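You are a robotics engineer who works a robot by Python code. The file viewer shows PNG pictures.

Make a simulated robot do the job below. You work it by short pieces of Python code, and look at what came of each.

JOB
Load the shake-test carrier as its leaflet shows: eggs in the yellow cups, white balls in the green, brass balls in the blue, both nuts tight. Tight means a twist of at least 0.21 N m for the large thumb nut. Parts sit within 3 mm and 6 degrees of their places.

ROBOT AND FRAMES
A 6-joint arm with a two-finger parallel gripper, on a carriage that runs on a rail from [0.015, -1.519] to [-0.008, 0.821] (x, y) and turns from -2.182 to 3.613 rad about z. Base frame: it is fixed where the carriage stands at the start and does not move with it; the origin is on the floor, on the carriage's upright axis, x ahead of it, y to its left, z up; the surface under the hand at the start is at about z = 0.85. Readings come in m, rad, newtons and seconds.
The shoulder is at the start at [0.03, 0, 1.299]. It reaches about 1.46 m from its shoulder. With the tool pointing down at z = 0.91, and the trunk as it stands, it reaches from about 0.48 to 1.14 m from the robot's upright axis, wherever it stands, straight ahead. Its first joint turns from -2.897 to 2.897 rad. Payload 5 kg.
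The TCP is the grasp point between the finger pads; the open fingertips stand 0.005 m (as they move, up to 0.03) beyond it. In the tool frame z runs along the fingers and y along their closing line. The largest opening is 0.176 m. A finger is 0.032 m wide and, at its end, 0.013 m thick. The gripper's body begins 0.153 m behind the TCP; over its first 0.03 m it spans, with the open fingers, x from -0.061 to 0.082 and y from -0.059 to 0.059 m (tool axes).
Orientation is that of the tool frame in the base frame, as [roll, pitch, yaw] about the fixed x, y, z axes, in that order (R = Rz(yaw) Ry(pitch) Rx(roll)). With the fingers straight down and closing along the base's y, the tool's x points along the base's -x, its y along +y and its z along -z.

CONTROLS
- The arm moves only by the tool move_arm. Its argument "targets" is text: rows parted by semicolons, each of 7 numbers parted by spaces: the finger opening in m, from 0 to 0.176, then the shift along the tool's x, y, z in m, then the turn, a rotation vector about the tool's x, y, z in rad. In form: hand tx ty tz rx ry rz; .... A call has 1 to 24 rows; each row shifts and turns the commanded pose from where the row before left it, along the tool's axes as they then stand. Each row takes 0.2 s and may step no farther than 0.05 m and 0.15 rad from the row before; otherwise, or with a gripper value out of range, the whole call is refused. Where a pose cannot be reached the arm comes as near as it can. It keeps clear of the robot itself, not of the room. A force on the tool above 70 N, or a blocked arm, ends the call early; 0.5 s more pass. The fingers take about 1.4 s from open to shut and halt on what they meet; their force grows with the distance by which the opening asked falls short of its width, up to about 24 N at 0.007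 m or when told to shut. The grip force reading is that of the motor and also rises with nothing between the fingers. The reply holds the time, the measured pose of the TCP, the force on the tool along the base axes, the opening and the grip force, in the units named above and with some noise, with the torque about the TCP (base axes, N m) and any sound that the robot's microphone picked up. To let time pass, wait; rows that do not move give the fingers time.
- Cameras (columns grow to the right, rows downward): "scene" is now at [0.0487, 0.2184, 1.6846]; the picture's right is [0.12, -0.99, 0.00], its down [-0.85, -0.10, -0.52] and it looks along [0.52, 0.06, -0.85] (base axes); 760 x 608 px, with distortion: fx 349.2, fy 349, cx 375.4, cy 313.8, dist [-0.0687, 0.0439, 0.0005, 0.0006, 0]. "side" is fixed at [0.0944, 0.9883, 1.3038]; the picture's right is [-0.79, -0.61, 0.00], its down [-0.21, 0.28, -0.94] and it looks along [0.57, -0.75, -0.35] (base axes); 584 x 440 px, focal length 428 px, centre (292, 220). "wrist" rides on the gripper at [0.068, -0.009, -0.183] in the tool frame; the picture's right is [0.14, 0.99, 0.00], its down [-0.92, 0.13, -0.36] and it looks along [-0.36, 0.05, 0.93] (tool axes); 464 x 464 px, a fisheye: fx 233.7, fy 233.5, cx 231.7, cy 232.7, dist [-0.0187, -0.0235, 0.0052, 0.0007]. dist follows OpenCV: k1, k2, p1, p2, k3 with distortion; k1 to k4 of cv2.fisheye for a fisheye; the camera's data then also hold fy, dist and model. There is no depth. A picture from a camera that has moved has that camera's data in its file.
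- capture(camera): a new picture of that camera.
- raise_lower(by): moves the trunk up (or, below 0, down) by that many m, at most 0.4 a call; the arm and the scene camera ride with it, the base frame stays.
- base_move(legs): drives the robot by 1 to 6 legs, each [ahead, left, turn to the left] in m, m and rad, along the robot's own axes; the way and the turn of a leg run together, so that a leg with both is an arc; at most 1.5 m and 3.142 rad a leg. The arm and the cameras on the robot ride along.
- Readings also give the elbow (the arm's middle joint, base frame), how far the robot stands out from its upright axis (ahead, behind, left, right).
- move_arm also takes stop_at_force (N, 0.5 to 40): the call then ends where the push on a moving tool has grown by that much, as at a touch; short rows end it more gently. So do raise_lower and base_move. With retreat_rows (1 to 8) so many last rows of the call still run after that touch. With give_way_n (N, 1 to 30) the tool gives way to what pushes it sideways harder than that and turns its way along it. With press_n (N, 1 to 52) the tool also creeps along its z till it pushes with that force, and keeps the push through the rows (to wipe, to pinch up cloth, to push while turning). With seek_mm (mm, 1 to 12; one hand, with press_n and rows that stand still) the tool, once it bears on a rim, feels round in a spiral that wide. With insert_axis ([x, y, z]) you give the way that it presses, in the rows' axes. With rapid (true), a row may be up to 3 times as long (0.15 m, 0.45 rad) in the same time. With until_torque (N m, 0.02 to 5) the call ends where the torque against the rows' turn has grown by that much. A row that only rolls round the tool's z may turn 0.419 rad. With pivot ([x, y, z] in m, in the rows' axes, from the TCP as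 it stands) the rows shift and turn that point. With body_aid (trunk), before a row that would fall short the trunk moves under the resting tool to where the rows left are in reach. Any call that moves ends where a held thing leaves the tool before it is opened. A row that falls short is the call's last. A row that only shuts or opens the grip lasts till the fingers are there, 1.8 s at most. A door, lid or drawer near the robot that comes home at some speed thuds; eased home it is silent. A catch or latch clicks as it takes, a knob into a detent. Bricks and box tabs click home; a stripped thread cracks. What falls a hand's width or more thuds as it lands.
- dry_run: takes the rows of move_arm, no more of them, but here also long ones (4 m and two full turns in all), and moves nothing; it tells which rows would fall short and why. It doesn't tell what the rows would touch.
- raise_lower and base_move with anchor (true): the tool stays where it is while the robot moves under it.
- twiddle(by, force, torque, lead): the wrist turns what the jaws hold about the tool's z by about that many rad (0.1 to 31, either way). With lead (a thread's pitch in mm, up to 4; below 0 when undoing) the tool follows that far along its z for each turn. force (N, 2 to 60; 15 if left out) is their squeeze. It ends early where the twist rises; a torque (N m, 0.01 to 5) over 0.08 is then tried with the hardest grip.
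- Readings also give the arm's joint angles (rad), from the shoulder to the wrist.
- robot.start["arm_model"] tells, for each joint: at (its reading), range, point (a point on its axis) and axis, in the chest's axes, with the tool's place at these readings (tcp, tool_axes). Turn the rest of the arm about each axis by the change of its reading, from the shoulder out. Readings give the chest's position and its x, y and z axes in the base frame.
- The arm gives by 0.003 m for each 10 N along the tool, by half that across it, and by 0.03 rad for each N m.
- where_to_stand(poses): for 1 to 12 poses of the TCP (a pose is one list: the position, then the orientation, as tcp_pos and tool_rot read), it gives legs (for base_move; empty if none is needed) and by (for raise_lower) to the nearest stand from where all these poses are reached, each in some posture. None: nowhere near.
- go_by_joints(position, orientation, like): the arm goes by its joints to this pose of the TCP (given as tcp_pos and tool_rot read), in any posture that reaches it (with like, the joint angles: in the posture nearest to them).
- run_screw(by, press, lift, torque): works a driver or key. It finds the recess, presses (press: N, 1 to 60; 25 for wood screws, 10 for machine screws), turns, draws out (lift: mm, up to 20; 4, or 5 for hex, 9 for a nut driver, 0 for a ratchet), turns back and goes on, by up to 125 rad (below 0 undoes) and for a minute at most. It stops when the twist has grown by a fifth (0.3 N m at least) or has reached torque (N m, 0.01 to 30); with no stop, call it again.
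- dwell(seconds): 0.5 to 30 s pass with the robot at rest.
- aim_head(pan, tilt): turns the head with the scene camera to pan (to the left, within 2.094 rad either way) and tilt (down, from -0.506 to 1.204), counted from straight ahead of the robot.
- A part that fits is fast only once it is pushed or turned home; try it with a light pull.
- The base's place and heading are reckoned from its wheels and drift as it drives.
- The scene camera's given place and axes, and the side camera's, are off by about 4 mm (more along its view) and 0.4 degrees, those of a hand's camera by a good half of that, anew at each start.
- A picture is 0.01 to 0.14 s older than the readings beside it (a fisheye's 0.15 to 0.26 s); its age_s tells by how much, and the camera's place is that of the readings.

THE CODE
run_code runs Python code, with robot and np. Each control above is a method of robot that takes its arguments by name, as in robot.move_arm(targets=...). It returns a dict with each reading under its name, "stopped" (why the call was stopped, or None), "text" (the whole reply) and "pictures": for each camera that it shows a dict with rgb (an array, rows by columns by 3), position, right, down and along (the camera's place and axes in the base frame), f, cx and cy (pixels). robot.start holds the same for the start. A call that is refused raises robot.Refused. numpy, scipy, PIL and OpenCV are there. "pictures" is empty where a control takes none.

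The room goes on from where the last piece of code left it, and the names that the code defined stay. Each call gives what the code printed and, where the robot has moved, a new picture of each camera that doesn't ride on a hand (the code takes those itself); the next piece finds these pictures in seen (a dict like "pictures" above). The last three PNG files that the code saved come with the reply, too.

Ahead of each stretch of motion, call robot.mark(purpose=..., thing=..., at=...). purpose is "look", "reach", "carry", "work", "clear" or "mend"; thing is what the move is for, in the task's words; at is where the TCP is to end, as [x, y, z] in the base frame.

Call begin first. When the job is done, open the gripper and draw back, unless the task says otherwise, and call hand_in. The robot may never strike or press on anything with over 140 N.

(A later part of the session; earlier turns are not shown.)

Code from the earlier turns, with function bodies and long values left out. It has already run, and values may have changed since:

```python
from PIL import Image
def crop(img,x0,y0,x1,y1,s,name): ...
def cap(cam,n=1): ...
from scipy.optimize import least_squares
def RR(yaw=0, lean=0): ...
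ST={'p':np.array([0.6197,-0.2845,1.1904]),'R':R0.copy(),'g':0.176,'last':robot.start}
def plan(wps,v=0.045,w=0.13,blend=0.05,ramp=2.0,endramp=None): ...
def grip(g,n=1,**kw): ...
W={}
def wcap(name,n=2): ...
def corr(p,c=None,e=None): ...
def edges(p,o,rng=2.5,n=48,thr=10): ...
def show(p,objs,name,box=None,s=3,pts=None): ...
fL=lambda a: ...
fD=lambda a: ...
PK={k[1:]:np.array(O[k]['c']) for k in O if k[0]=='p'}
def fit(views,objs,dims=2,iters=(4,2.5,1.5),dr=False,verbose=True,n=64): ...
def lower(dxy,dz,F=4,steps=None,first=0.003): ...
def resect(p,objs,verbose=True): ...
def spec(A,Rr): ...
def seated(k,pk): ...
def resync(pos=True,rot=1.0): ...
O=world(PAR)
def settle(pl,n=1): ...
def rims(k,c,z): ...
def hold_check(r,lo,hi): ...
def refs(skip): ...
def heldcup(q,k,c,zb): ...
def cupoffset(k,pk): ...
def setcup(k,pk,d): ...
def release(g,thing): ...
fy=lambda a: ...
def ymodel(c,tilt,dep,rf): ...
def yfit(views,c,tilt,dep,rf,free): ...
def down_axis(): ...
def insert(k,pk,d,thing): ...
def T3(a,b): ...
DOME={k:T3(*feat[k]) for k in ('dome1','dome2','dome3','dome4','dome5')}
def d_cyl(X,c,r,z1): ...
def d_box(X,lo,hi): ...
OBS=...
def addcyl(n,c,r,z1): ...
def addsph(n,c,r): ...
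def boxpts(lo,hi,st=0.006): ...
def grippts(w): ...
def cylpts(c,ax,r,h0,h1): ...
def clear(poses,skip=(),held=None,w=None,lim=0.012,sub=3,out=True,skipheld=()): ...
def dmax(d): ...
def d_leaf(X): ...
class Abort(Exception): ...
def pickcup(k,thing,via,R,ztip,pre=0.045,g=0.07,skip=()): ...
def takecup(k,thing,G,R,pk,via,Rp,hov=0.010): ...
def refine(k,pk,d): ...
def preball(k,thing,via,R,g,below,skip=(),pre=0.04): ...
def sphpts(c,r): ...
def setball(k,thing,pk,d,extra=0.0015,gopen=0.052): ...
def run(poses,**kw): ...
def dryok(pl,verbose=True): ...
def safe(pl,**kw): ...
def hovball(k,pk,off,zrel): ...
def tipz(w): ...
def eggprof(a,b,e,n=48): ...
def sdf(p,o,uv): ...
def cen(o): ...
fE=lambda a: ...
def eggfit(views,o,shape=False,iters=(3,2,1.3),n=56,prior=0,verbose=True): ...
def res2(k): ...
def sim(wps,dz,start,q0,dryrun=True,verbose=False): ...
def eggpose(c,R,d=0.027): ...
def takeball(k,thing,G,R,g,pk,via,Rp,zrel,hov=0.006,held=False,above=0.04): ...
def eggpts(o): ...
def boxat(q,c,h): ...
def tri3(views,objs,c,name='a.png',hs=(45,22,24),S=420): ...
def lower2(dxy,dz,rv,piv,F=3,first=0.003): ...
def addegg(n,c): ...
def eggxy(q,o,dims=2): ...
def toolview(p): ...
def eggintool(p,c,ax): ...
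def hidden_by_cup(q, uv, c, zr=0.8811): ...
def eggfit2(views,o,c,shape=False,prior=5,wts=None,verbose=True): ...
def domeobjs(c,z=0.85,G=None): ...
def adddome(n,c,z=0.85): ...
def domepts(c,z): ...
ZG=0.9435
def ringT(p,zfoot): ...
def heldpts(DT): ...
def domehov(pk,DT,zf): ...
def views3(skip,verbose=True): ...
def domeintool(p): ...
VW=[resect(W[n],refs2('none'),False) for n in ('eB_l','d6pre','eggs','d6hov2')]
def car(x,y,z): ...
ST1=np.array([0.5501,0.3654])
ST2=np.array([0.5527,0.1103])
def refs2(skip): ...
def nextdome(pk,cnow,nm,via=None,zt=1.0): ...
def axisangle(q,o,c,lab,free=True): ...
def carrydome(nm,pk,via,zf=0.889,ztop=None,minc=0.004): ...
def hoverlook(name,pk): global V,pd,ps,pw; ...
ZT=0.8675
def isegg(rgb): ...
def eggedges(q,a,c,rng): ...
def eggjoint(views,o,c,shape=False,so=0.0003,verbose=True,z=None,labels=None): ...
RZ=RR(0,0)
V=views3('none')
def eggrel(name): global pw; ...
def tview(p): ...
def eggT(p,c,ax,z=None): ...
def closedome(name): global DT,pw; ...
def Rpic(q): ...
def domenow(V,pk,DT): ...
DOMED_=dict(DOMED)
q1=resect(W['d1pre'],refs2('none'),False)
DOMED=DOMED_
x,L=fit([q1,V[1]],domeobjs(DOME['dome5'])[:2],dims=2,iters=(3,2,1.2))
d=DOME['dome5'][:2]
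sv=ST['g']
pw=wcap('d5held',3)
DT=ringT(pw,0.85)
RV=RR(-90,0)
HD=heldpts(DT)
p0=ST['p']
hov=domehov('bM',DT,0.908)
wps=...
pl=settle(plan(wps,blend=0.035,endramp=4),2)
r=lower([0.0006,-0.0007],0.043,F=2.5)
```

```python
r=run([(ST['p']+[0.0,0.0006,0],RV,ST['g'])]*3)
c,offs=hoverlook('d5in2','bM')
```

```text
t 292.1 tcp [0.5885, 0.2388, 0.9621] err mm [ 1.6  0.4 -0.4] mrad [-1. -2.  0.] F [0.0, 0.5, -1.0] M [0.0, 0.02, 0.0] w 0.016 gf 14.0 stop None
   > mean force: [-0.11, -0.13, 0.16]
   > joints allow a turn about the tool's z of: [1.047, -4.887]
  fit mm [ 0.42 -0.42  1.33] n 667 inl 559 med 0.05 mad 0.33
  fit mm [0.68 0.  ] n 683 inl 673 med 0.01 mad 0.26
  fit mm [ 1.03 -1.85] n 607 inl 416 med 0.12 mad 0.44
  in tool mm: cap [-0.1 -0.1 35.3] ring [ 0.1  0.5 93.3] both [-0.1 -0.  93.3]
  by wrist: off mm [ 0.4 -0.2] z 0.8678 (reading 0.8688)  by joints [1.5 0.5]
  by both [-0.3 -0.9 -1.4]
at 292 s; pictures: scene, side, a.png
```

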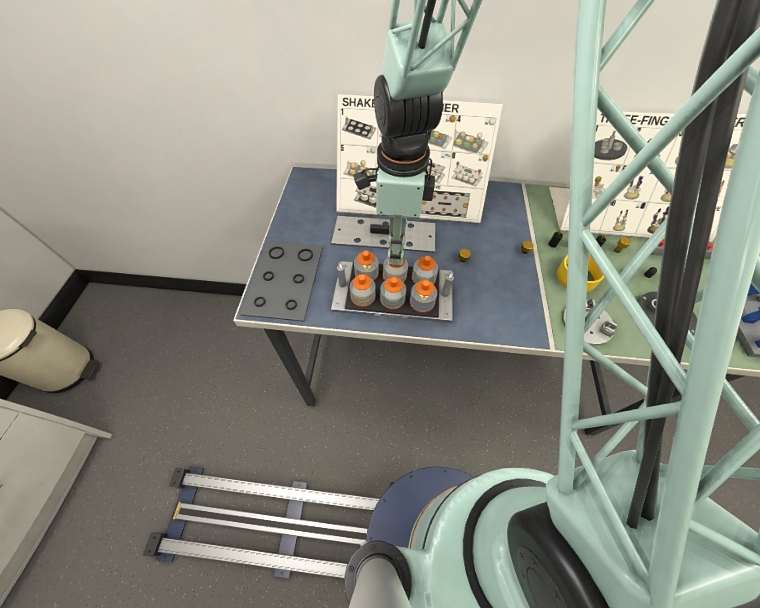

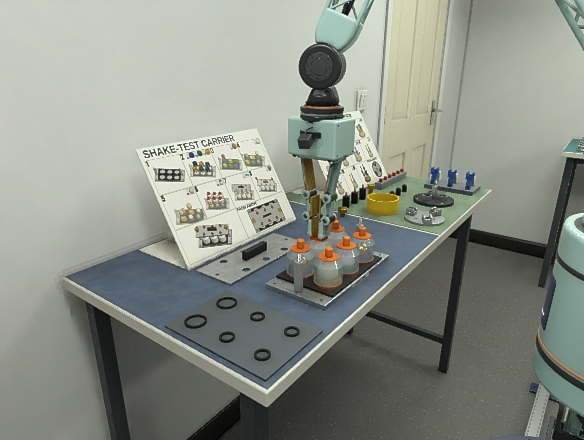

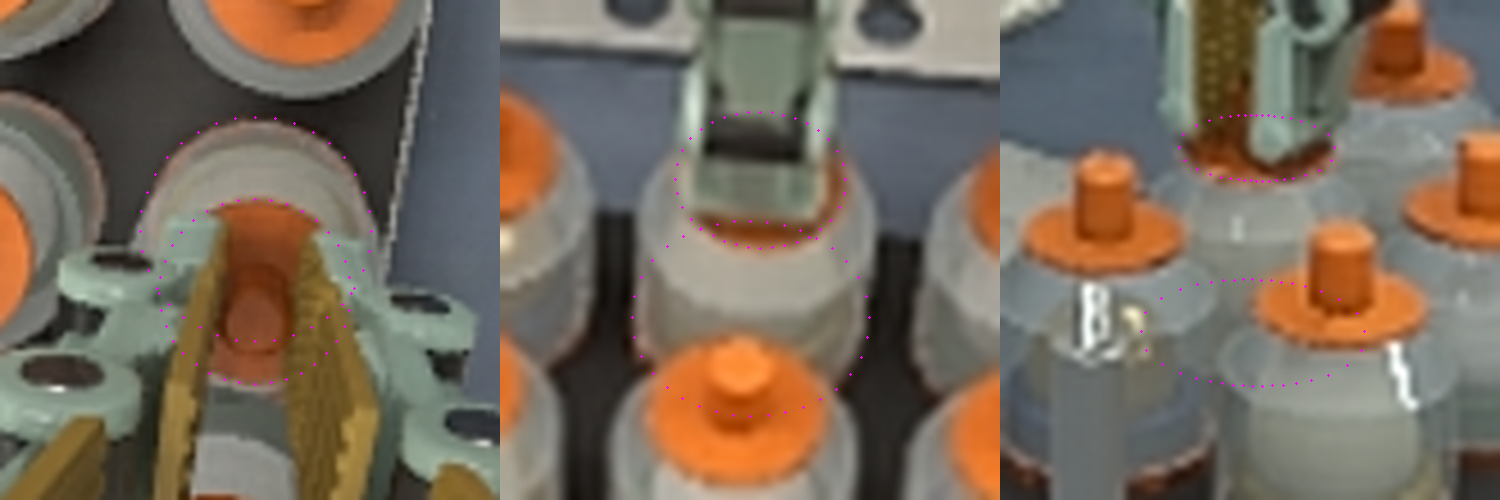

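```python
PC=np.array([0.7462,0.2810]); PY=0.013
def platept(x,y,z,c=None,a=None):
    c=PC if c is None else c; a=PY if a is None else a
    return np.array([c[0]+np.cos(a)*x-np.sin(a)*y,c[1]+np.sin(a)*x+np.cos(a)*y,z])
VP=[q1,V[0],VW[3],VW[1]]
for sy in (1,-1):
    o=dict(O['hbL']); o['c']=platept(0,sy*0.1275,0)[:2]; o['r']=0.0045
    x,L=fit(VP,o,dims=2,dr=True,iters=(2,1.3)); print(sy,L[0]['c'].round(4),round(L[0]['r'],4))
def boxedges(hx,hy,z0,z1):
    P=[]
    for t in np.linspace(-1,1,14):
        for s in (-1,1):
            for z in (z0,z1): P+= [platept(s*hx,t*hy,z)]
    for t in np.linspace(-1,1,5):
        for s in (-1,1):
            for z in (z0,z1): P+= [platept(t*hx,s*hy,z)]
    return np.array(P)
B=boxedges(0.008,0.04,0.854,0.878); B2=boxedges(0.052,0.1425,0.854,0.854)
ims=[show(q,[B,B2],None,boxat(q,platept(0,0,0.865),h),600/(2*h)) for q,h in ((q1,50),(V[0],55),(V[2],25))]
Image.fromarray(np.hstack([i[:600,:600] for i in ims])).save('a.png')
show(V[0],[B,B2],'b.png',(270,60,420,330),4)
```

```text
fit mm [-0.25  0.64  0.88] n 226 inl 167 med 0.06 mad 0.36
1 [0.7443 0.4091] 0.0054
  fit mm [ 0.23 -0.2   0.39] n 197 inl 155 med 0.05 mad 0.33
-1 [0.7481 0.1533] 0.0049
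at 292 s; pictures: a.png, b.png
```

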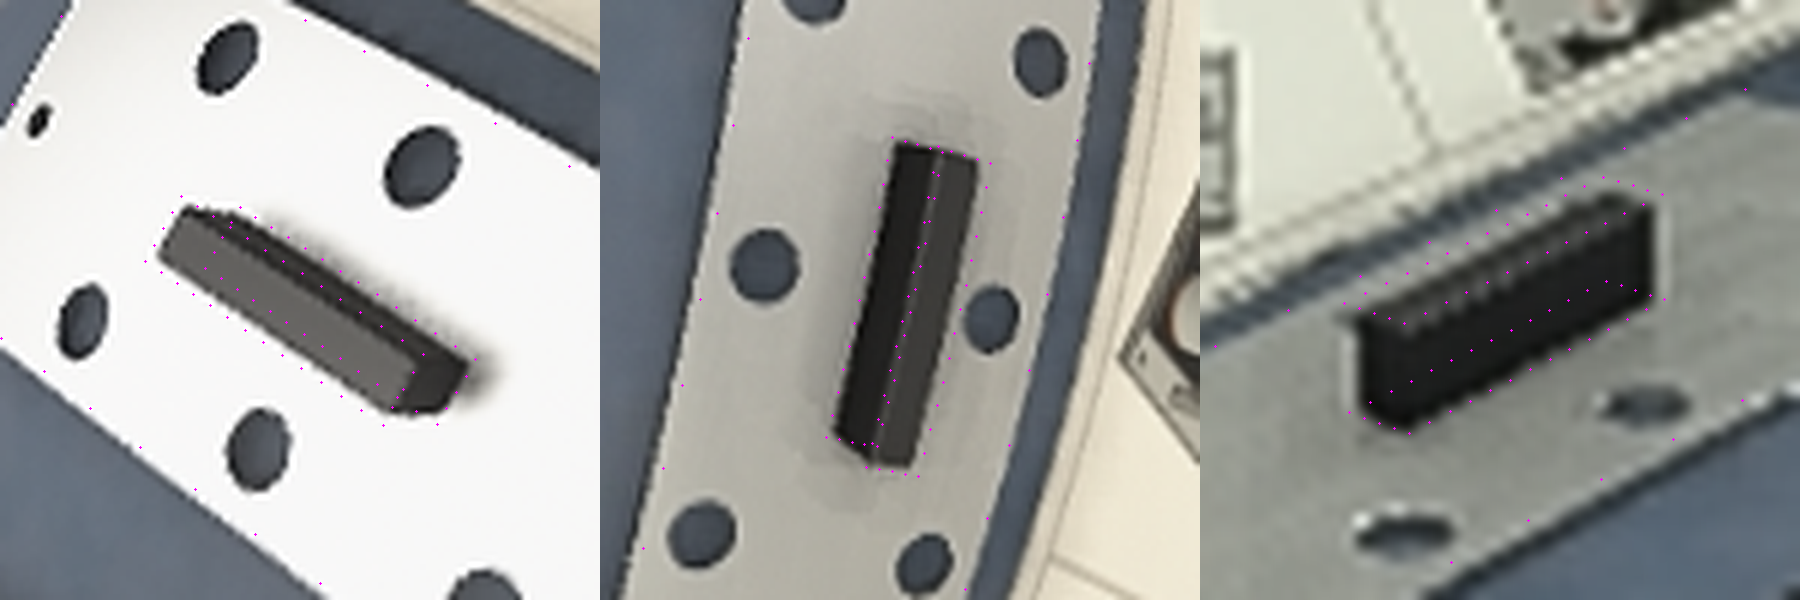

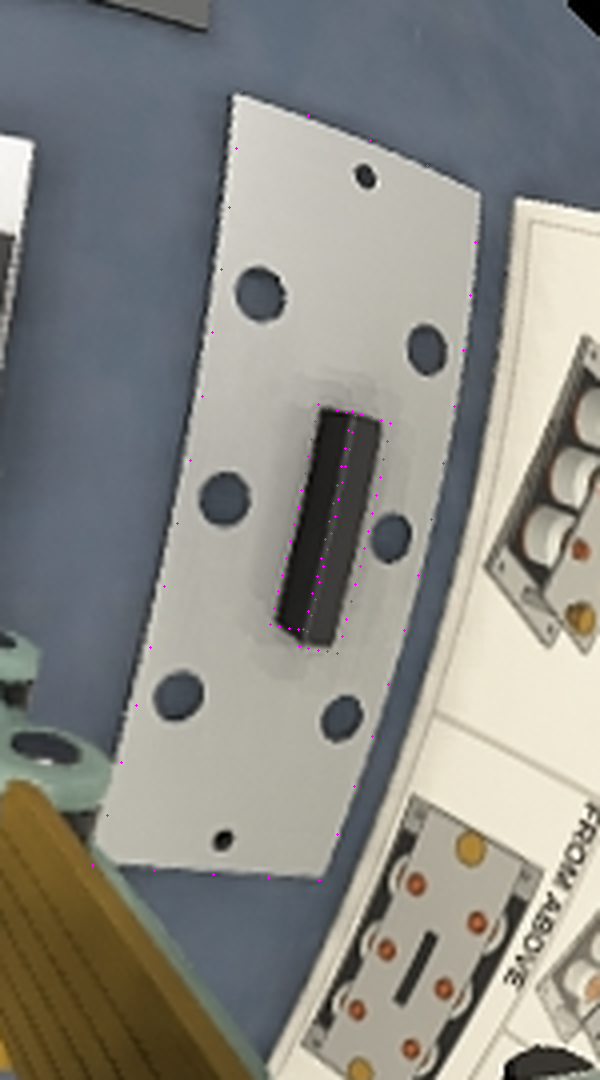

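```python
DOMED['bM']=PK['bM']+[0.0003,-0.0004]; adddome('dome_bM',DOMED['bM'],ZT); p0=ST['p']
PC=np.array([0.7462,0.2811]); PY=0.014; RP=RR(-90+np.degrees(PY),0)
sv=ST['g']; ST['g']=0.03
pl=plan([(np.r_[p0[:2],1.0],RV,0.03),(np.r_[PC,0.975],RP,0.034),(np.r_[PC,0.8895],RP)],blend=0.03,endramp=4); ST['g']=sv
pl=settle(pl); safe(pl,minc=0.002,skip=('plate',)); clear(pl,lim=0.04)
release(0.03,'dome')
robot.mark(purpose='reach',thing='top plate',at=list(pl[-1][0]))
r=run(pl); pw=wcap('plpre',4); crop(pw['rgb'],0,0,464,464,2,'a.png')
def holesat(c,a,z):
    L=[]
    for x_,y_,r_ in [(sx*0.036,sy*0.072,0.0101) for sx in (-1,1) for sy in (-1,0,1)]+[(0,0.1277,0.005),(0,-0.1277,0.005)]:
        L.append(dict(t='hole',c=platept(x_,y_,0,c,a)[:2],z0=z,z1=z+0.004,r=r_,f=fD))
    return L
def platefit(q,c,a,z,which=None,f=fD,dz=True,top=False):
    x=np.zeros(4)
    def mk(x):
        L=holesat(np.array(c)+x[:2],a+x[2]*10,z+x[3]*dz)
        for o in L:
            o['f']=f
            if top: o['t']='cyl'; o['z0']=o['z1']
        return L if which is None else [L[i] for i in which]
    for rng in (3,2,1.2):
        L=mk(x); E=[edges(q,o,rng,48) for o in L]
        s=least_squares(lambda x:np.r_[np.concatenate([sdf(q,o,pts)/gn for o,(pts,gn) in zip(mk(x),E) if len(pts)]),x*5],x,loss='cauchy',f_scale=0.3,x_scale=0.001); x=s.x
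    print('  plate',(np.array(c)+x[:2]).round(4),'yaw %.4f z %.4f'%(a+x[2]*10,z+x[3]*dz),'n',len(s.fun),int((abs(s.fun)<0.5).sum())); return np.array(c)+x[:2],a+x[2]*10,z+x[3]*dz,mk(x)
qq=domeintool(pw); pc,pa,pz,L=platefit(qq,PC,PY,0.85); print('tcp',r['tcp_pos'],'yaw',np.arctan2(pw['R'][1,1],pw['R'][0,1]))
show(qq,L,'b.png',(130,30,340,330),3)
```

```text
rows 10 max joint step 0.09 min [-0.4   0.52  0.    1.81 -0.    0.44  1.93] max [-0.37  0.79  0.    2.17 -0.    0.63  1.98]
clear mm: {'dome_bM': (np.float64(6.6), 0), 'table': (np.float64(7.2), 8)}
clear mm: {'plate': (np.float64(2.2), 8), 'dome_bM': (np.float64(6.6), 0), 'table': (np.float64(7.2), 8), 'egg_bM': (np.float64(19.8), 0), 'dome_fM': (np.float64(23.7), 0), 'dome_bL': (np.float64(35.9), 0), 'dome_bR': (np.float64(36.8), 0), 'leaflet': (np.float64(38.6), 8)}
t 292.9 tcp [0.588, 0.2386, 0.9622] err mm [ 1.1  0.2 -0.3] mrad [-1. -2.  0.] F [0.0, 0.8, -0.5] M [0.01, 0.0, 0.0] w 0.0301 gf 0.1 stop None
   > mean force: [0.16, -0.26, -0.11]
   > joints allow a turn about the tool's z of: [1.047, -4.887]
t 295.1 tcp [0.7482, 0.2804, 0.8877] err mm [ 2.  -0.7 -1.8] mrad [-1. -4. -3.] F [0.9, 0.7, -0.3] M [-0.02, 0.04, 0.02] w 0.0342 gf 0.1 stop None
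   > joints allow a turn about the tool's z of: [1.047, -4.887]
  plate [0.7483 0.282 ] yaw 0.0149 z 0.8499 n 290 214
tcp [0.7482, 0.2804, 0.8877] yaw 0.011207265873551645
at 295 s; pictures: scene, side, a.png, b.png
```

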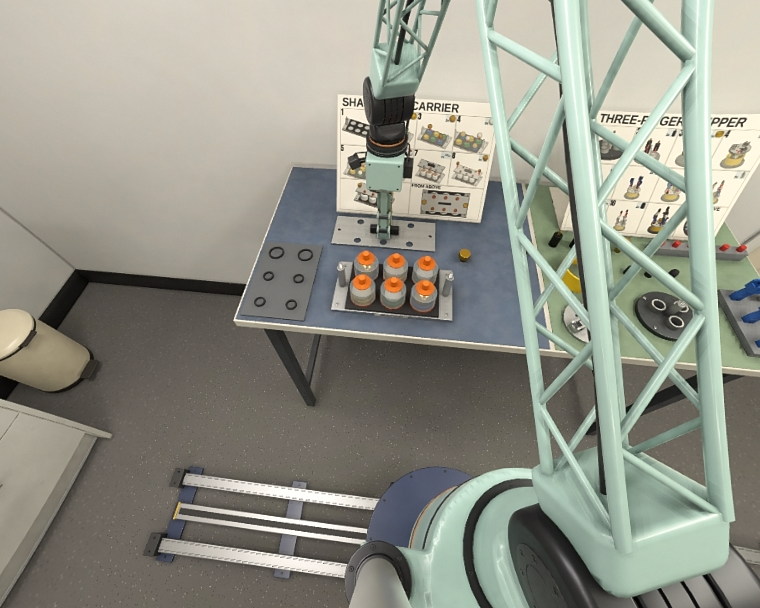

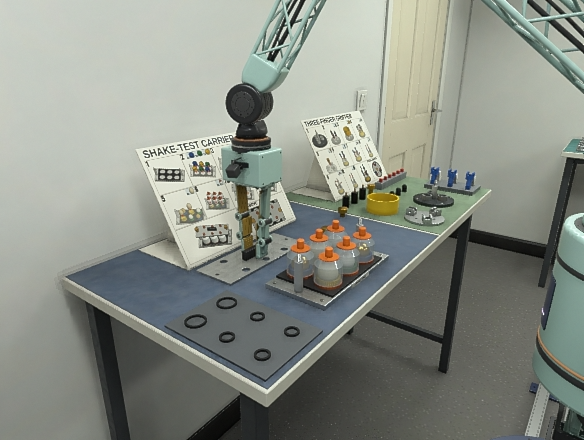

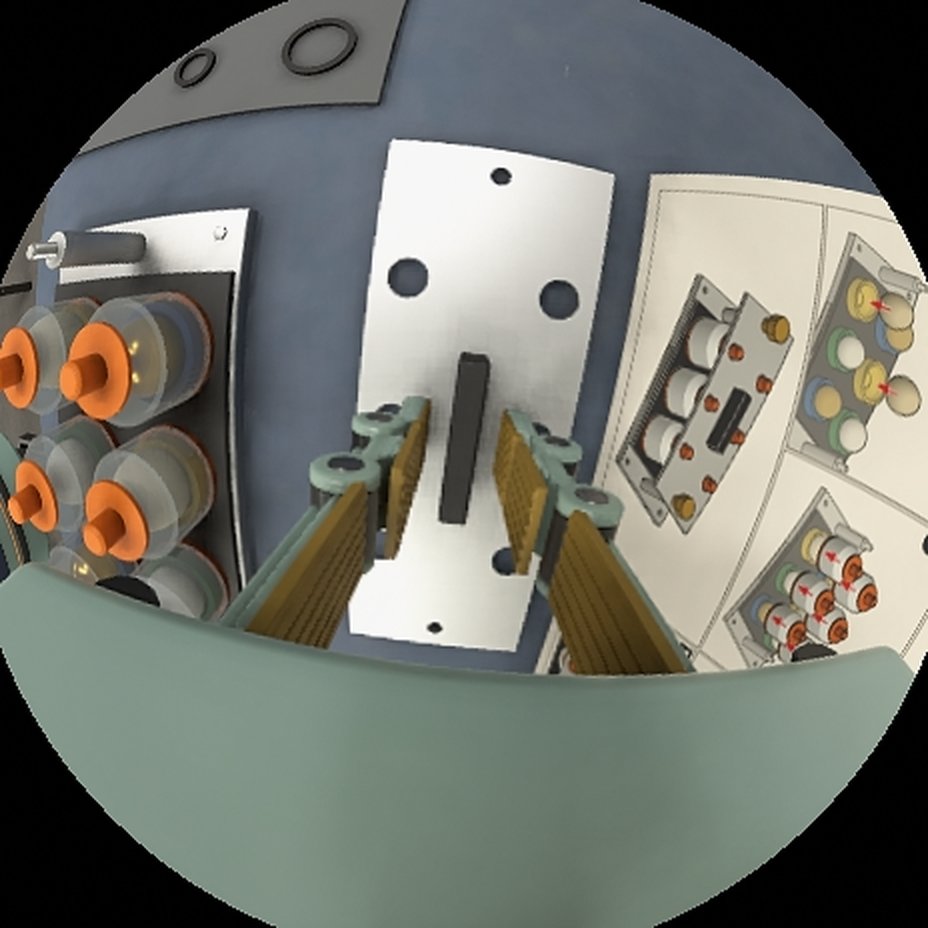

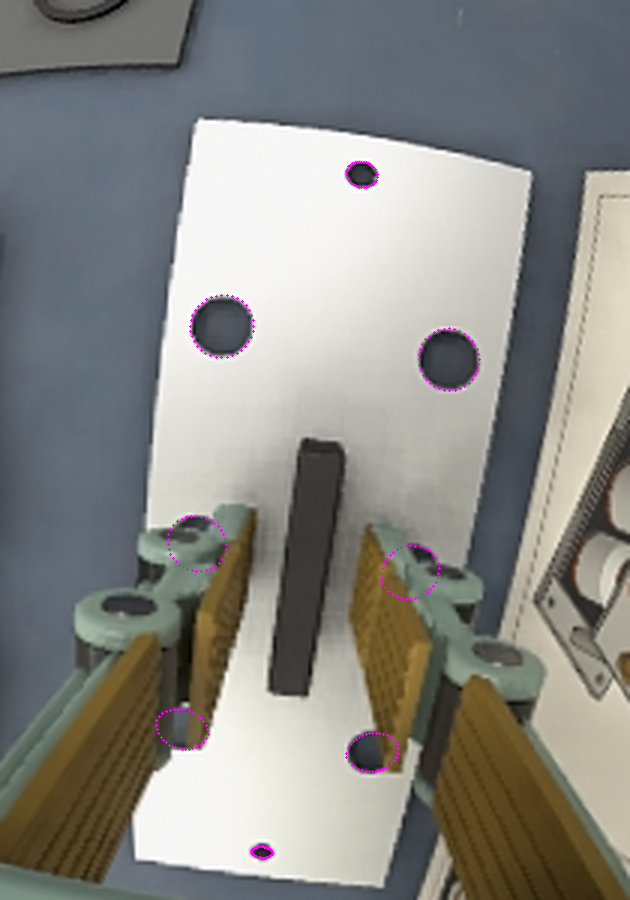

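```python
r=grip(0.0,2); hold_check(r,0.008,0.018)
pw=wcap('plheld',4); qq=domeintool(pw); pc,pa,pz,L=platefit(qq,pc,pa,0.85,which=[2,5,6,7],top=True,dz=False)
Rn=pw['R']; PT=Rn.T@(np.r_[pc,0.85]-pw['tcp']); dyaw=pa-np.arctan2(Rn[1,1],Rn[0,1]); print('plate in tool',PT,'dyaw',dyaw)
CC=(ST1+ST2)/2; CY=np.arctan2(ST2[0]-ST1[0],ST1[1]-ST2[1]); print(CC,CY)
RC=RR(-90+np.degrees(CY-dyaw),0); hov=np.r_[CC,0.951]-RC@PT
OBS.pop('plate'); PLATE_ON_TABLE=False
HPL=boxpts([-0.143,-0.054,-0.004],[0.143,0.054,0],0.004)+PT
p0=ST['p']; wps=[(p0+[-0.012,-0.002,0.085],RP),((0.67,hov[1]+0.012,1.003),RC),(np.r_[hov[:2],1.001],RC),(hov,RC)]
pl=settle(plan(wps,v=0.035,blend=0.03,endramp=4),2); safe(pl,held=HPL,w=0.013,minc=0.004); clear(pl,held=HPL,w=0.013,lim=0.03)
robot.mark(purpose='carry',thing='top plate',at=list(np.r_[CC,0.926]-RC@PT))
r=run(pl)
pw=wcap('plhov',5); ps=cap('scene',5); pd=cap('side',5); crop(pw['rgb'],0,0,464,464,2,'a.png'); crop(pd['rgb'],262,205,402,310,9,'b.png'); crop(ps['rgb'],320,230,470,330,8,'c.png')
```

```text
t 296.1 tcp [0.748, 0.2802, 0.888] err mm [ 1.8 -0.9 -1.5] mrad [ 0. -4. -2.] F [0.0, 0.8, 1.0] M [-0.26, 0.02, 0.03] w 0.0137 gf 23.3 stop None
   > mean force: [0.09, 0.0, 0.24]
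   > joints allow a turn about the tool's z of: [1.047, -4.887]
held True
  plate [0.7479 0.2805] yaw 0.0125 z 0.8500 n 196 92
plate in tool [ 0.0003 -0.0002  0.038 ] dyaw 0.00027414023170246014
[0.5514 0.2379] 0.010191728645843978
rows 13 max joint step 0.07 min [-0.43  0.47  0.    1.82 -0.    0.42  1.93] max [-0.37  0.77  0.    2.24 -0.    0.62  1.99]
clear mm: {'held>studL': (np.float64(5.0), 10), 'held>studR': (np.float64(5.0), 10), 'held>table': (np.float64(5.9), 0), 'held>dome_fR': (np.float64(6.5), 10), 'held>dome_bR': (np.float64(6.5), 10), 'held>dome_fL': (np.float64(6.5), 10), 'held>dome_fM': (np.float64(6.5), 10), 'held>dome_bM': (np.float64(6.5), 10), 'held>dome_bL': (np.float64(7.0), 10), 'table': (np.float64(13.7), 0), 'held>leaflet': (np.float64(13.7), 0)}
clear mm: {'held>studL': (np.float64(5.0), 10), 'held>studR': (np.float64(5.0), 10), 'held>table': (np.float64(5.9), 0), 'held>dome_fR': (np.float64(6.5), 10), 'held>dome_bR': (np.float64(6.5), 10), 'held>dome_fL': (np.float64(6.5), 10), 'held>dome_fM': (np.float64(6.5), 10), 'held>dome_bM': (np.float64(6.5), 10), 'held>dome_bL': (np.float64(7.0), 10), 'table': (np.float64(13.7), 0), 'held>leaflet': (np.float64(13.7), 0), 'dome_fM': (np.float64(16.3), 10), 'dome_bM': (np.float64(16.6), 10), 'held>mat': (np.float64(17.1), 0), 'held>studL_': (np.float64(24.5), 10), 'held>studR_': (np.float64(24.5), 10)}
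t 298.8 tcp [0.5514, 0.2367, 0.988] err mm [-0.2 -0.9 -1. ] mrad [-1. -3.  1.] F [0.3, 0.1, -3.8] M [-0.01, -0.01, 0.0] w 0.0137 gf 23.6 stop None
   > mean force: [0.55, -0.09, -4.98]
   > joints allow a turn about the tool's z of: [1.047, -4.887]
at 299 s; pictures: scene, side, a.png, b.png, c.png
```

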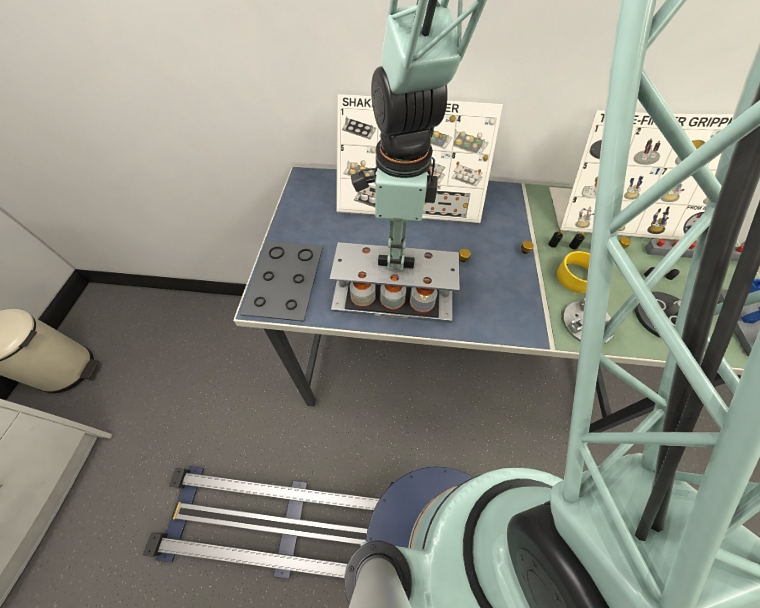

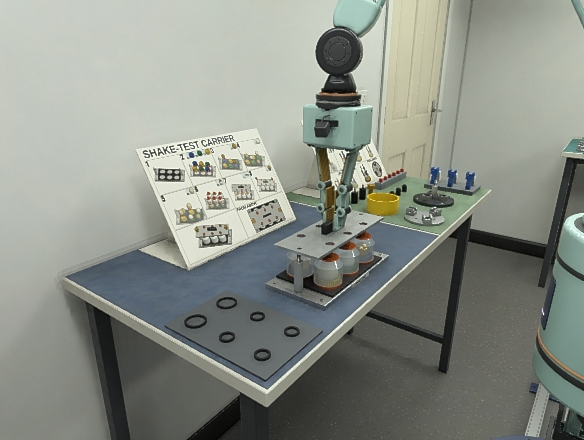

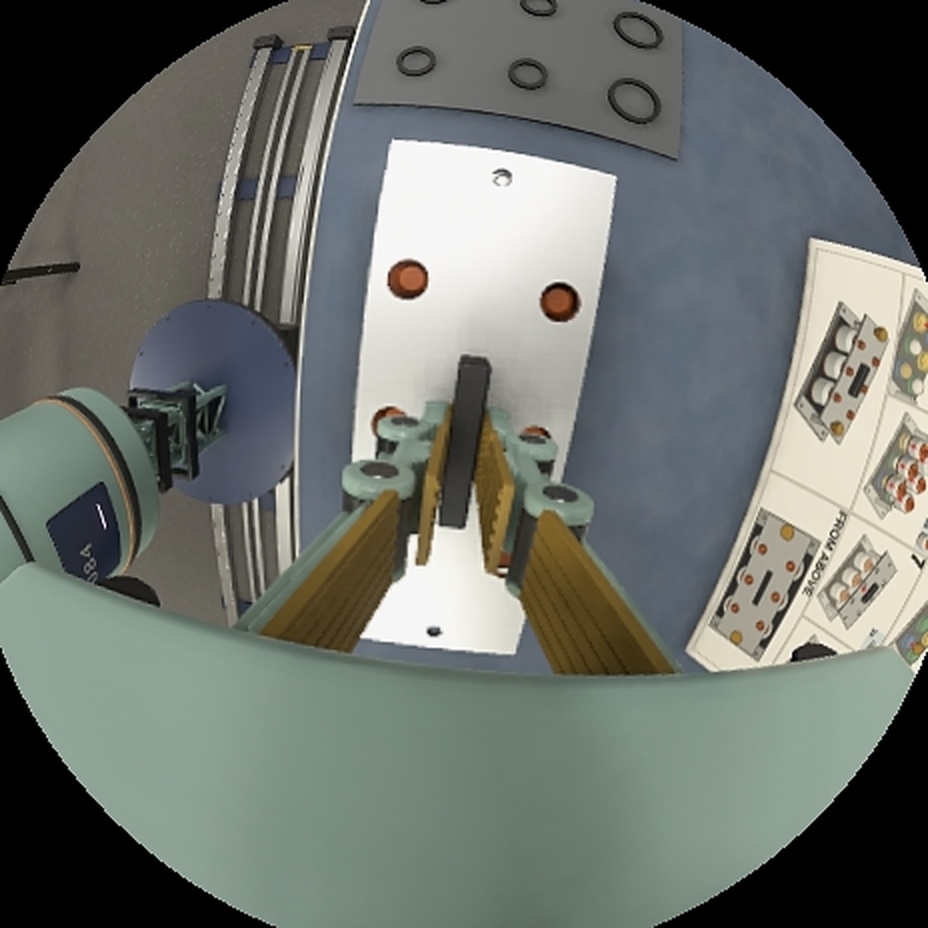

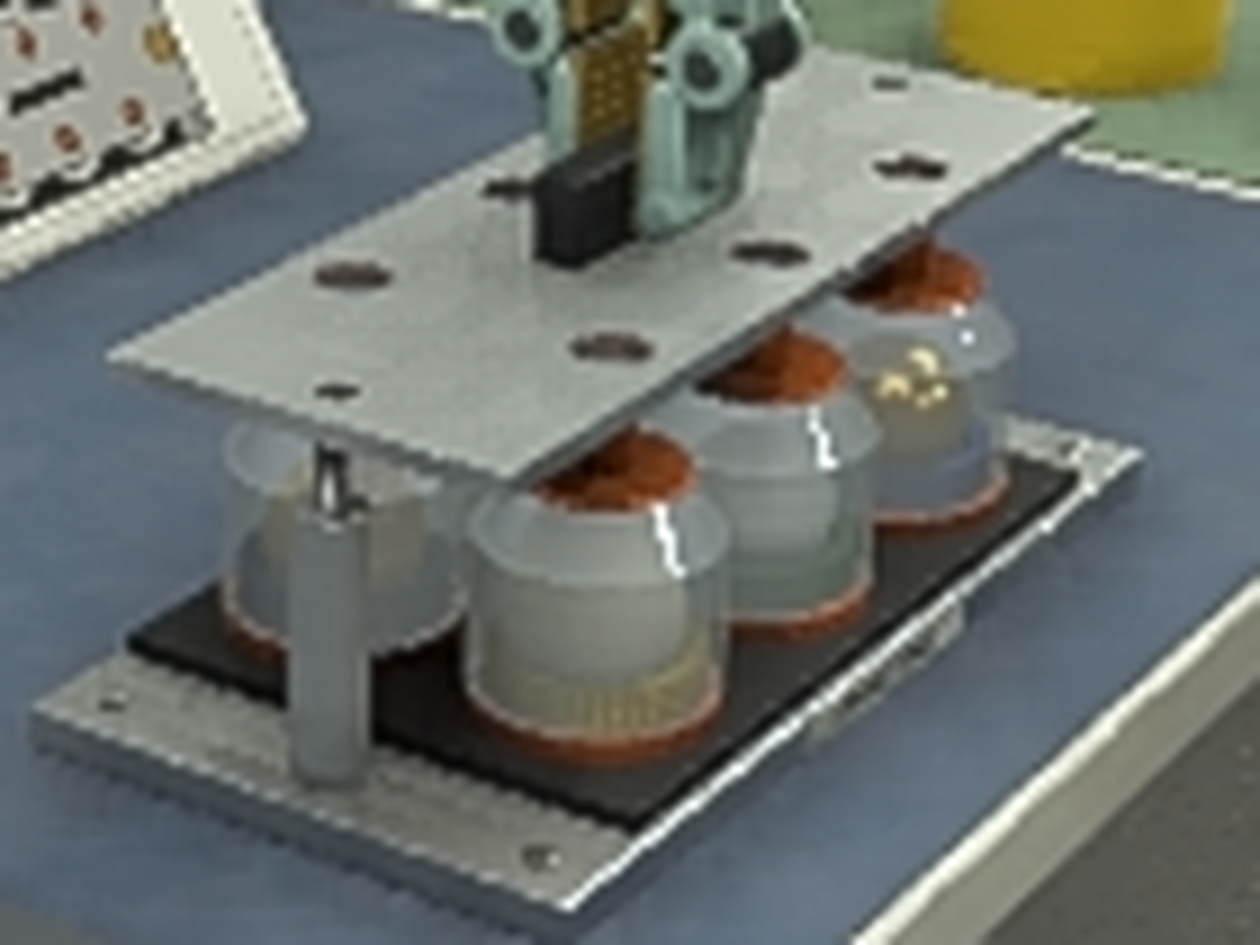

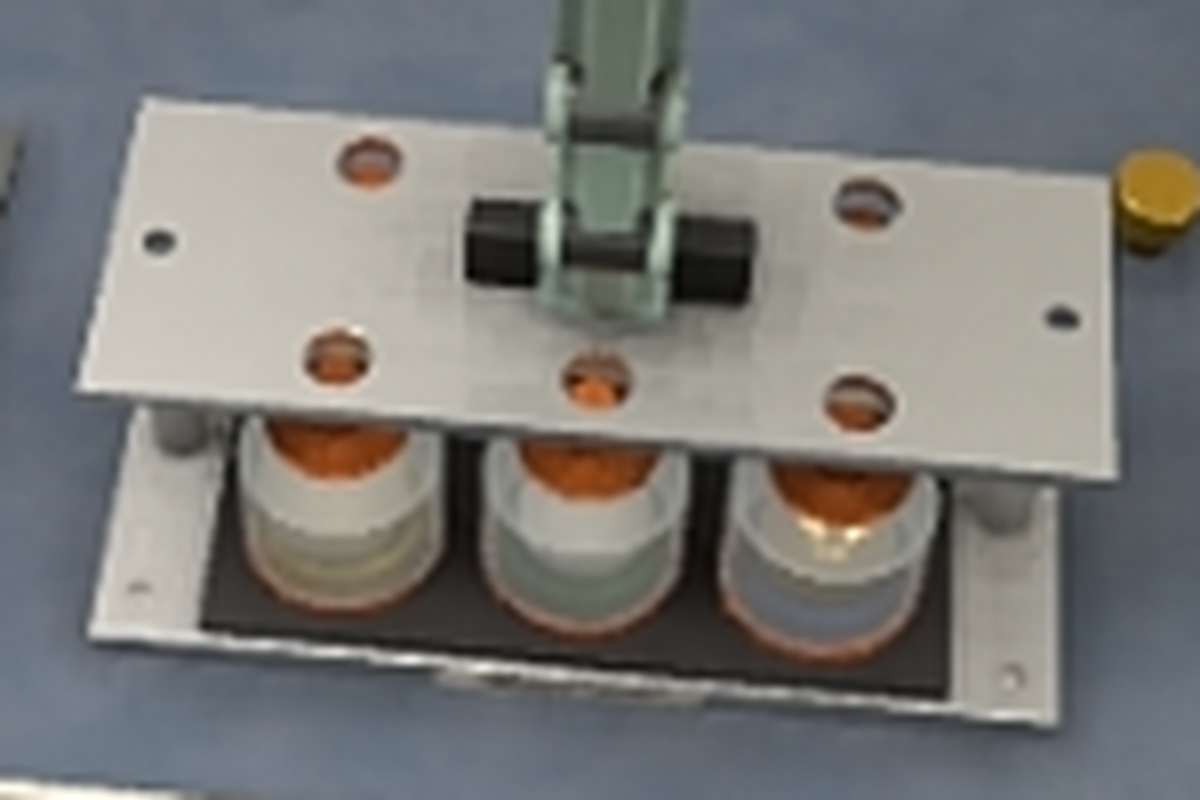

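```python
qq=domeintool(pw); zb=pw['tcp'][2]-PT[2]
pc,pa,pz,L=platefit(qq,pw['tcp'][:2],CY,zb,which=[2,5,7],top=True,dz=False,f=lambda a:-a[...,2])
kn=[]
for k in ('fL','bL'):
    o=dict(t='cyl',c=DOMED[k],z0=0.9435,z1=0.9435,r=0.0062,f=lambda a:a[...,0]); x,Lk=fit(qq,o,dims=2,dr=True,iters=(2.5,1.5,1.0)); kn+=Lk
    print(k,'knob',Lk[0]['c'].round(4),'implied carrier shift',((Lk[0]['c']-DOMED[k])*1e3).round(1))
print('plate - carrier (reading frame)',((pc-CC)*1e3).round(1))
show(qq,L+kn,'a.png',(185,70,315,170),9)
qs=corr(ps); xs,_=fit(qs,[domeobjs(DOMED[k],ZT)[1] for k in ('fL','fM','fR')],dims=2,iters=(1.5,1)); print('scene shift',xs)
qs['position']=qs['position']-np.array([0.0007,0,0])
platefit(qs,CC,CY,zb,which=[0,1,2,3,5,6,7],top=True,dz=False,f=lambda a:-a[...,2])
print('yaw reading',np.arctan2(pw['R'][1,1],pw['R'][0,1]),'want',CY)
```

```text
plate [0.5514 0.2374] yaw 0.0064 z 0.9500 n 141 77
  fit mm [-0.    0.21 -0.22] n 64 inl 64 med -0.02 mad 0.15
fL knob [0.5154 0.3096] implied carrier shift [-0.   0.2]
  fit mm [ 0.1   0.53 -0.2 ] n 57 inl 46 med 0.02 mad 0.17
bL knob [0.5873 0.3105] implied carrier shift [0.1 0.5]
plate - carrier (reading frame) [ 0.  -0.4]
  fit mm [-1.34 -0.18] n 66 inl 66 med -0.02 mad 0.19
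scene shift [-0.0013 -0.0002]
  plate [0.5501 0.2363] yaw 0.0068 z 0.9500 n 340 322
yaw reading 0.011206265864070294 want 0.010191728645843978
at 299 s; pictures: a.png
```

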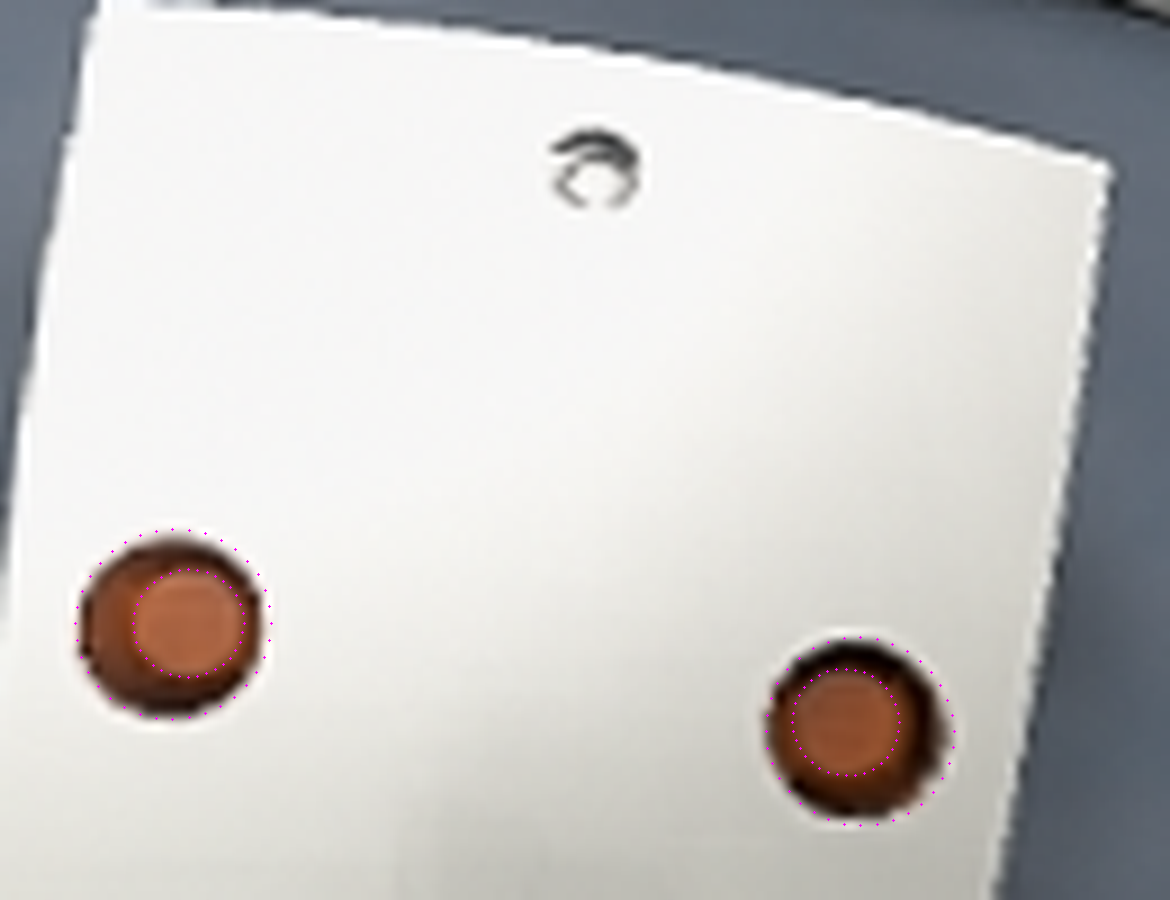

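```python
def holefits(q,pc,pa,zb,idx,f=lambda a:-a[...,2]):
    out={}
    for i in idx:
        o=holesat(pc,pa,zb)[i]; o['t']='cyl'; o['z0']=o['z1']; o['f']=f; nom=holesat(CC,CY,zb)[i]['c']
        x,L=fit(q,o,dims=2,dr=True,iters=(2,1.5,1.0),verbose=False); out[i]=L[0]['c']-nom; print('  hole',i,'off mm',(out[i]*1e3).round(2),'r %.2f'%(L[0]['r']*1e3))
    return out
print('wrist'); holefits(qq,pc,pa,zb,[2,5,7])
print('scene'); holefits(qs,pc-[0.001,0.001],pa,zb,[0,1,2,3,5,6,7])
qq0=domeintool(W['plheld']); print('held on table'); h=holefits(qq0,np.array([0.7479,0.2805]),0.0125,0.85,[2,5,6,7],fD)
print('stud tip'); 
for z in (0.942,0.945): 
    o=dict(t='cyl',c=ST1,z0=z,z1=z,r=0.003,f=fL); x,L=fit(qq,o,dims=2,dr=True,iters=(1.5,1.0)); print(z,L[0]['c'],L[0]['r'])
# stud height and radius from the slanted view
qp=resect(W['plpre'],[domeobjs(DOMED[k],ZT)[0] for k in ('bL','bM','fM')]+[dict(t='cyl',c=ST1,z0=0.926,z1=0.926,r=0.0085,f=fL)])
show(qp,[dict(t='cyl',c=ST1,z0=0.926,z1=0.943,r=0.004),dict(t='cyl',c=ST1,z0=0.926,z1=0.926,r=0.009)],'a.png',(0,105,60,145),20)
```

```text
wrist
  hole 2 off mm [ 0.08 -0.76] r 9.55
  hole 5 off mm [-0.23 -0.54] r 9.56
  hole 7 off mm [ 0.48 -0.96] r 4.04
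scene
  hole 0 off mm [-1.38 -1.28] r 9.57
  hole 1 off mm [-1.38 -1.53] r 9.54
  hole 2 off mm [-1.29 -1.41] r 9.31
  hole 3 off mm [-1.37 -1.22] r 9.48
  hole 5 off mm [-1.18 -1.52] r 9.37
  hole 6 off mm [-1.41 -1.38] r 4.26
  hole 7 off mm [-1.42 -1.47] r 3.94
held on table
  hole 2 off mm [196.64  42.71] r 9.57
  hole 5 off mm [196.28  43.15] r 9.63
  hole 6 off mm [196.28  43.04] r 4.55
  hole 7 off mm [197.35  42.81] r 4.21
stud tip
  fit mm [ 0.84  1.3  -0.61] n 63 inl 60 med -0.01 mad 0.18
0.942 [0.5509 0.3667] 0.002394447478095099
  fit mm [ 0.72  0.51 -0.64] n 63 inl 60 med -0.01 mad 0.17
0.945 [0.5508 0.3659] 0.0023578274696164875
  fit mm [-1.04  0.63 -3.97] n 208 inl 155 med 0.08 mad 0.32
at 299 s; pictures: a.png
```

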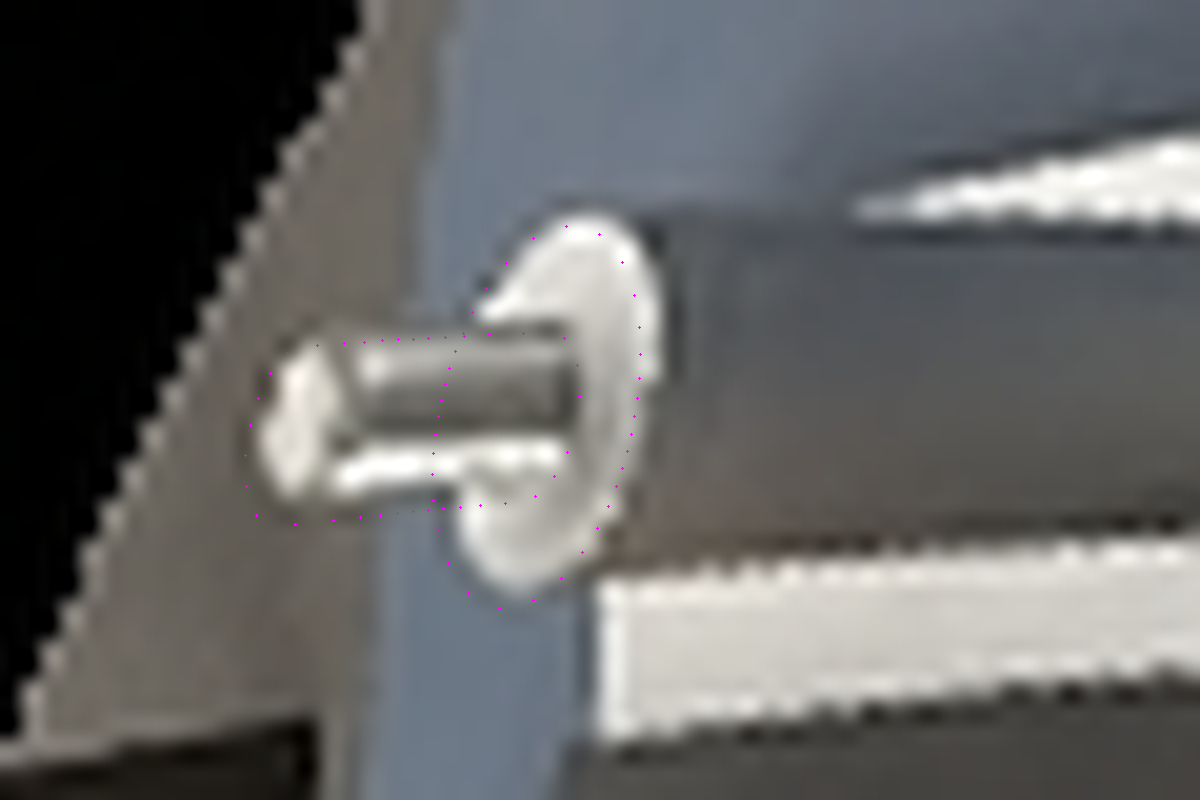

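```python
p0=ST['p']; r=run([(p0+[0.0003,0.0004,-0.002],RC,0.0),(p0+[0.0003,0.0004,-0.0035],RC,0.0)]+[(p0+[0.0003,0.0004,-0.0035],RC,0.0)]*2,stop_at_force=3); ST['R']=RC
def platelook(name):
    global pw,ps,qq,qs
    pw=wcap(name,5); ps=cap('scene',4); qq=domeintool(pw); zb=pw['tcp'][2]-PT[2]; print('zb',zb)
    h=holefits(qq,pw['tcp'][:2],CY,zb,[2,5,7]); sh=[]
    for k in ('fL','bL'):
        o=dict(t='cyl',c=DOMED[k],z0=0.9435,z1=0.9435,r=0.006,f=lambda a:a[...,0]); x,Lk=fit(qq,o,dims=2,dr=True,iters=(2.5,1.5,1.0),verbose=False); sh.append(x[:2])
    o=dict(t='cyl',c=ST1,z0=0.944,z1=0.944,r=0.0024,f=fL); x,L=fit(qq,o,dims=2,dr=True,iters=(1.5,1.0),verbose=False)
    print('  knob shifts',(np.array(sh)*1e3).round(2).tolist(),'stud',(x*1e3).round(2)); print('  plate-carrier mm',(((h[2]+h[5])/2-np.mean(sh,0))*1e3).round(2))
    qs=corr(ps); qs['position']=qs['position']-np.array([0.0007,0,0]); platefit(qs,CC,CY,zb,which=[0,1,2,3,5],top=True,dz=False,f=lambda a:-a[...,2])
    crop(pw['rgb'],185,70,315,170,9,'a.png')
platelook('plhov2')
```

```text
t 299.9 tcp [0.5533, 0.237, 0.9833] err mm [ 1.4 -1.  -2.2] mrad [-1. -3.  1.] F [-0.2, 0.4, -4.5] M [0.01, 0.05, -0.02] w 0.0137 gf 24.1 stop None
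   > mean force: [0.01, 0.0, -4.98]
   > joints allow a turn about the tool's z of: [1.047, -4.887]
zb 0.9453006276543834
  hole 2 off mm [ 1.99 -0.46] r 9.54
  hole 5 off mm [ 1.68 -0.24] r 9.59
  hole 7 off mm [ 2.38 -0.63] r 4.06
  knob shifts [[1.5, -0.1], [1.0, 0.33]] stud [0.57 0.73 0.61]
  plate-carrier mm [ 0.58 -0.47]
  plate [0.5512 0.2372] yaw 0.0107 z 0.9453 n 244 242
at 300 s; pictures: scene, side, a.png
```

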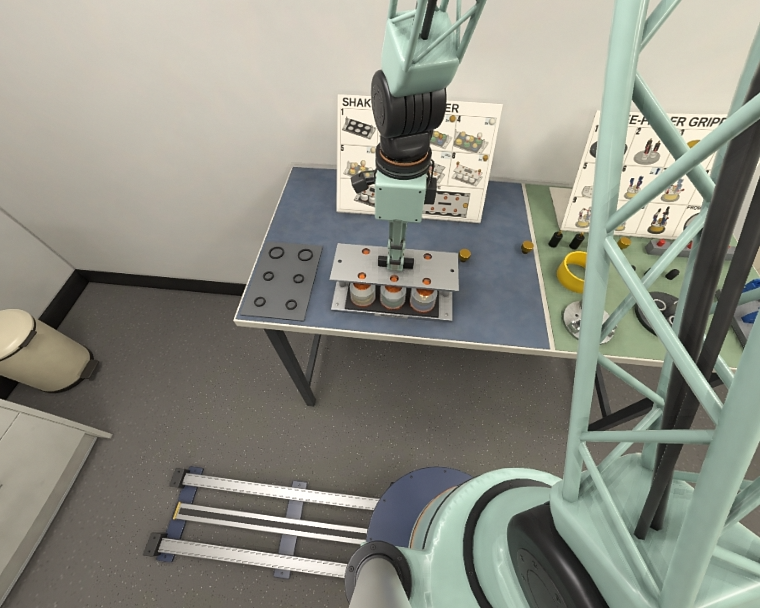

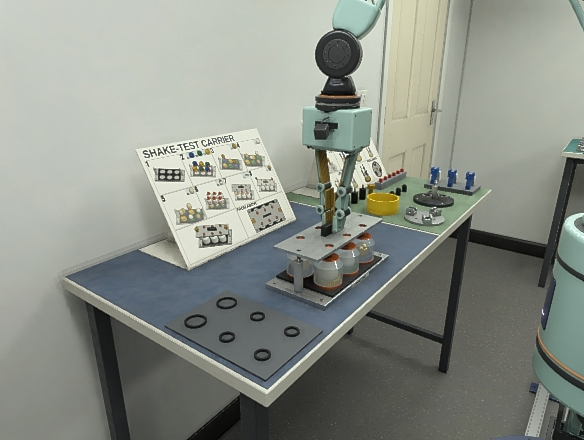

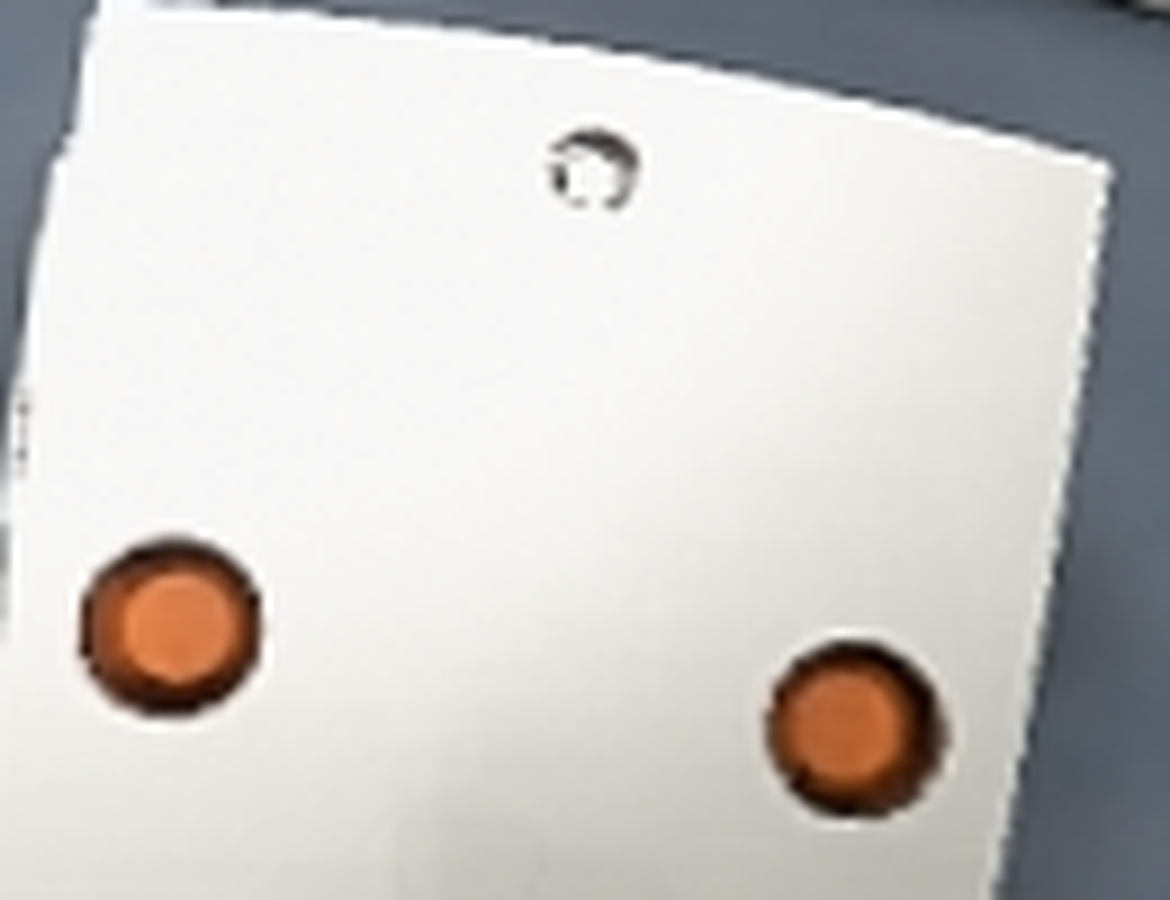

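```python
r=lower([-0.0001,0.0003],0.0215,F=6,first=0.002); ST['R']=RC
pw=wcap('plin',4); pd=cap('side',4); print('plate bottom',r['tcp_pos'][2]-PT[2]); crop(pw['rgb'],150,60,340,330,4,'a.png'); crop(pd['rgb'],262,205,402,310,9,'b.png')
```

```text
t 302.1 tcp [0.5527, 0.2388, 0.9663] err mm [0.9 0.5 2.3] mrad [-2. -3.  1.] F [-0.5, -0.8, -2.1] M [0.13, -0.06, 0.01] w 0.0137 gf 23.8 stop stopped in row 8: the force on the tool changed by as much as was asked; the commanded pose now lies on the row's line, as far along as the tool got
   > joints allow a turn about the tool's z of: [1.047, -4.887]
   > stopped in row 8: the force on the tool changed by as much as was asked; the commanded pose now lies on the row's line, as far along as the tool got
plate bottom 0.9283006276543835
at 302 s; pictures: scene, side, a.png, b.png
```

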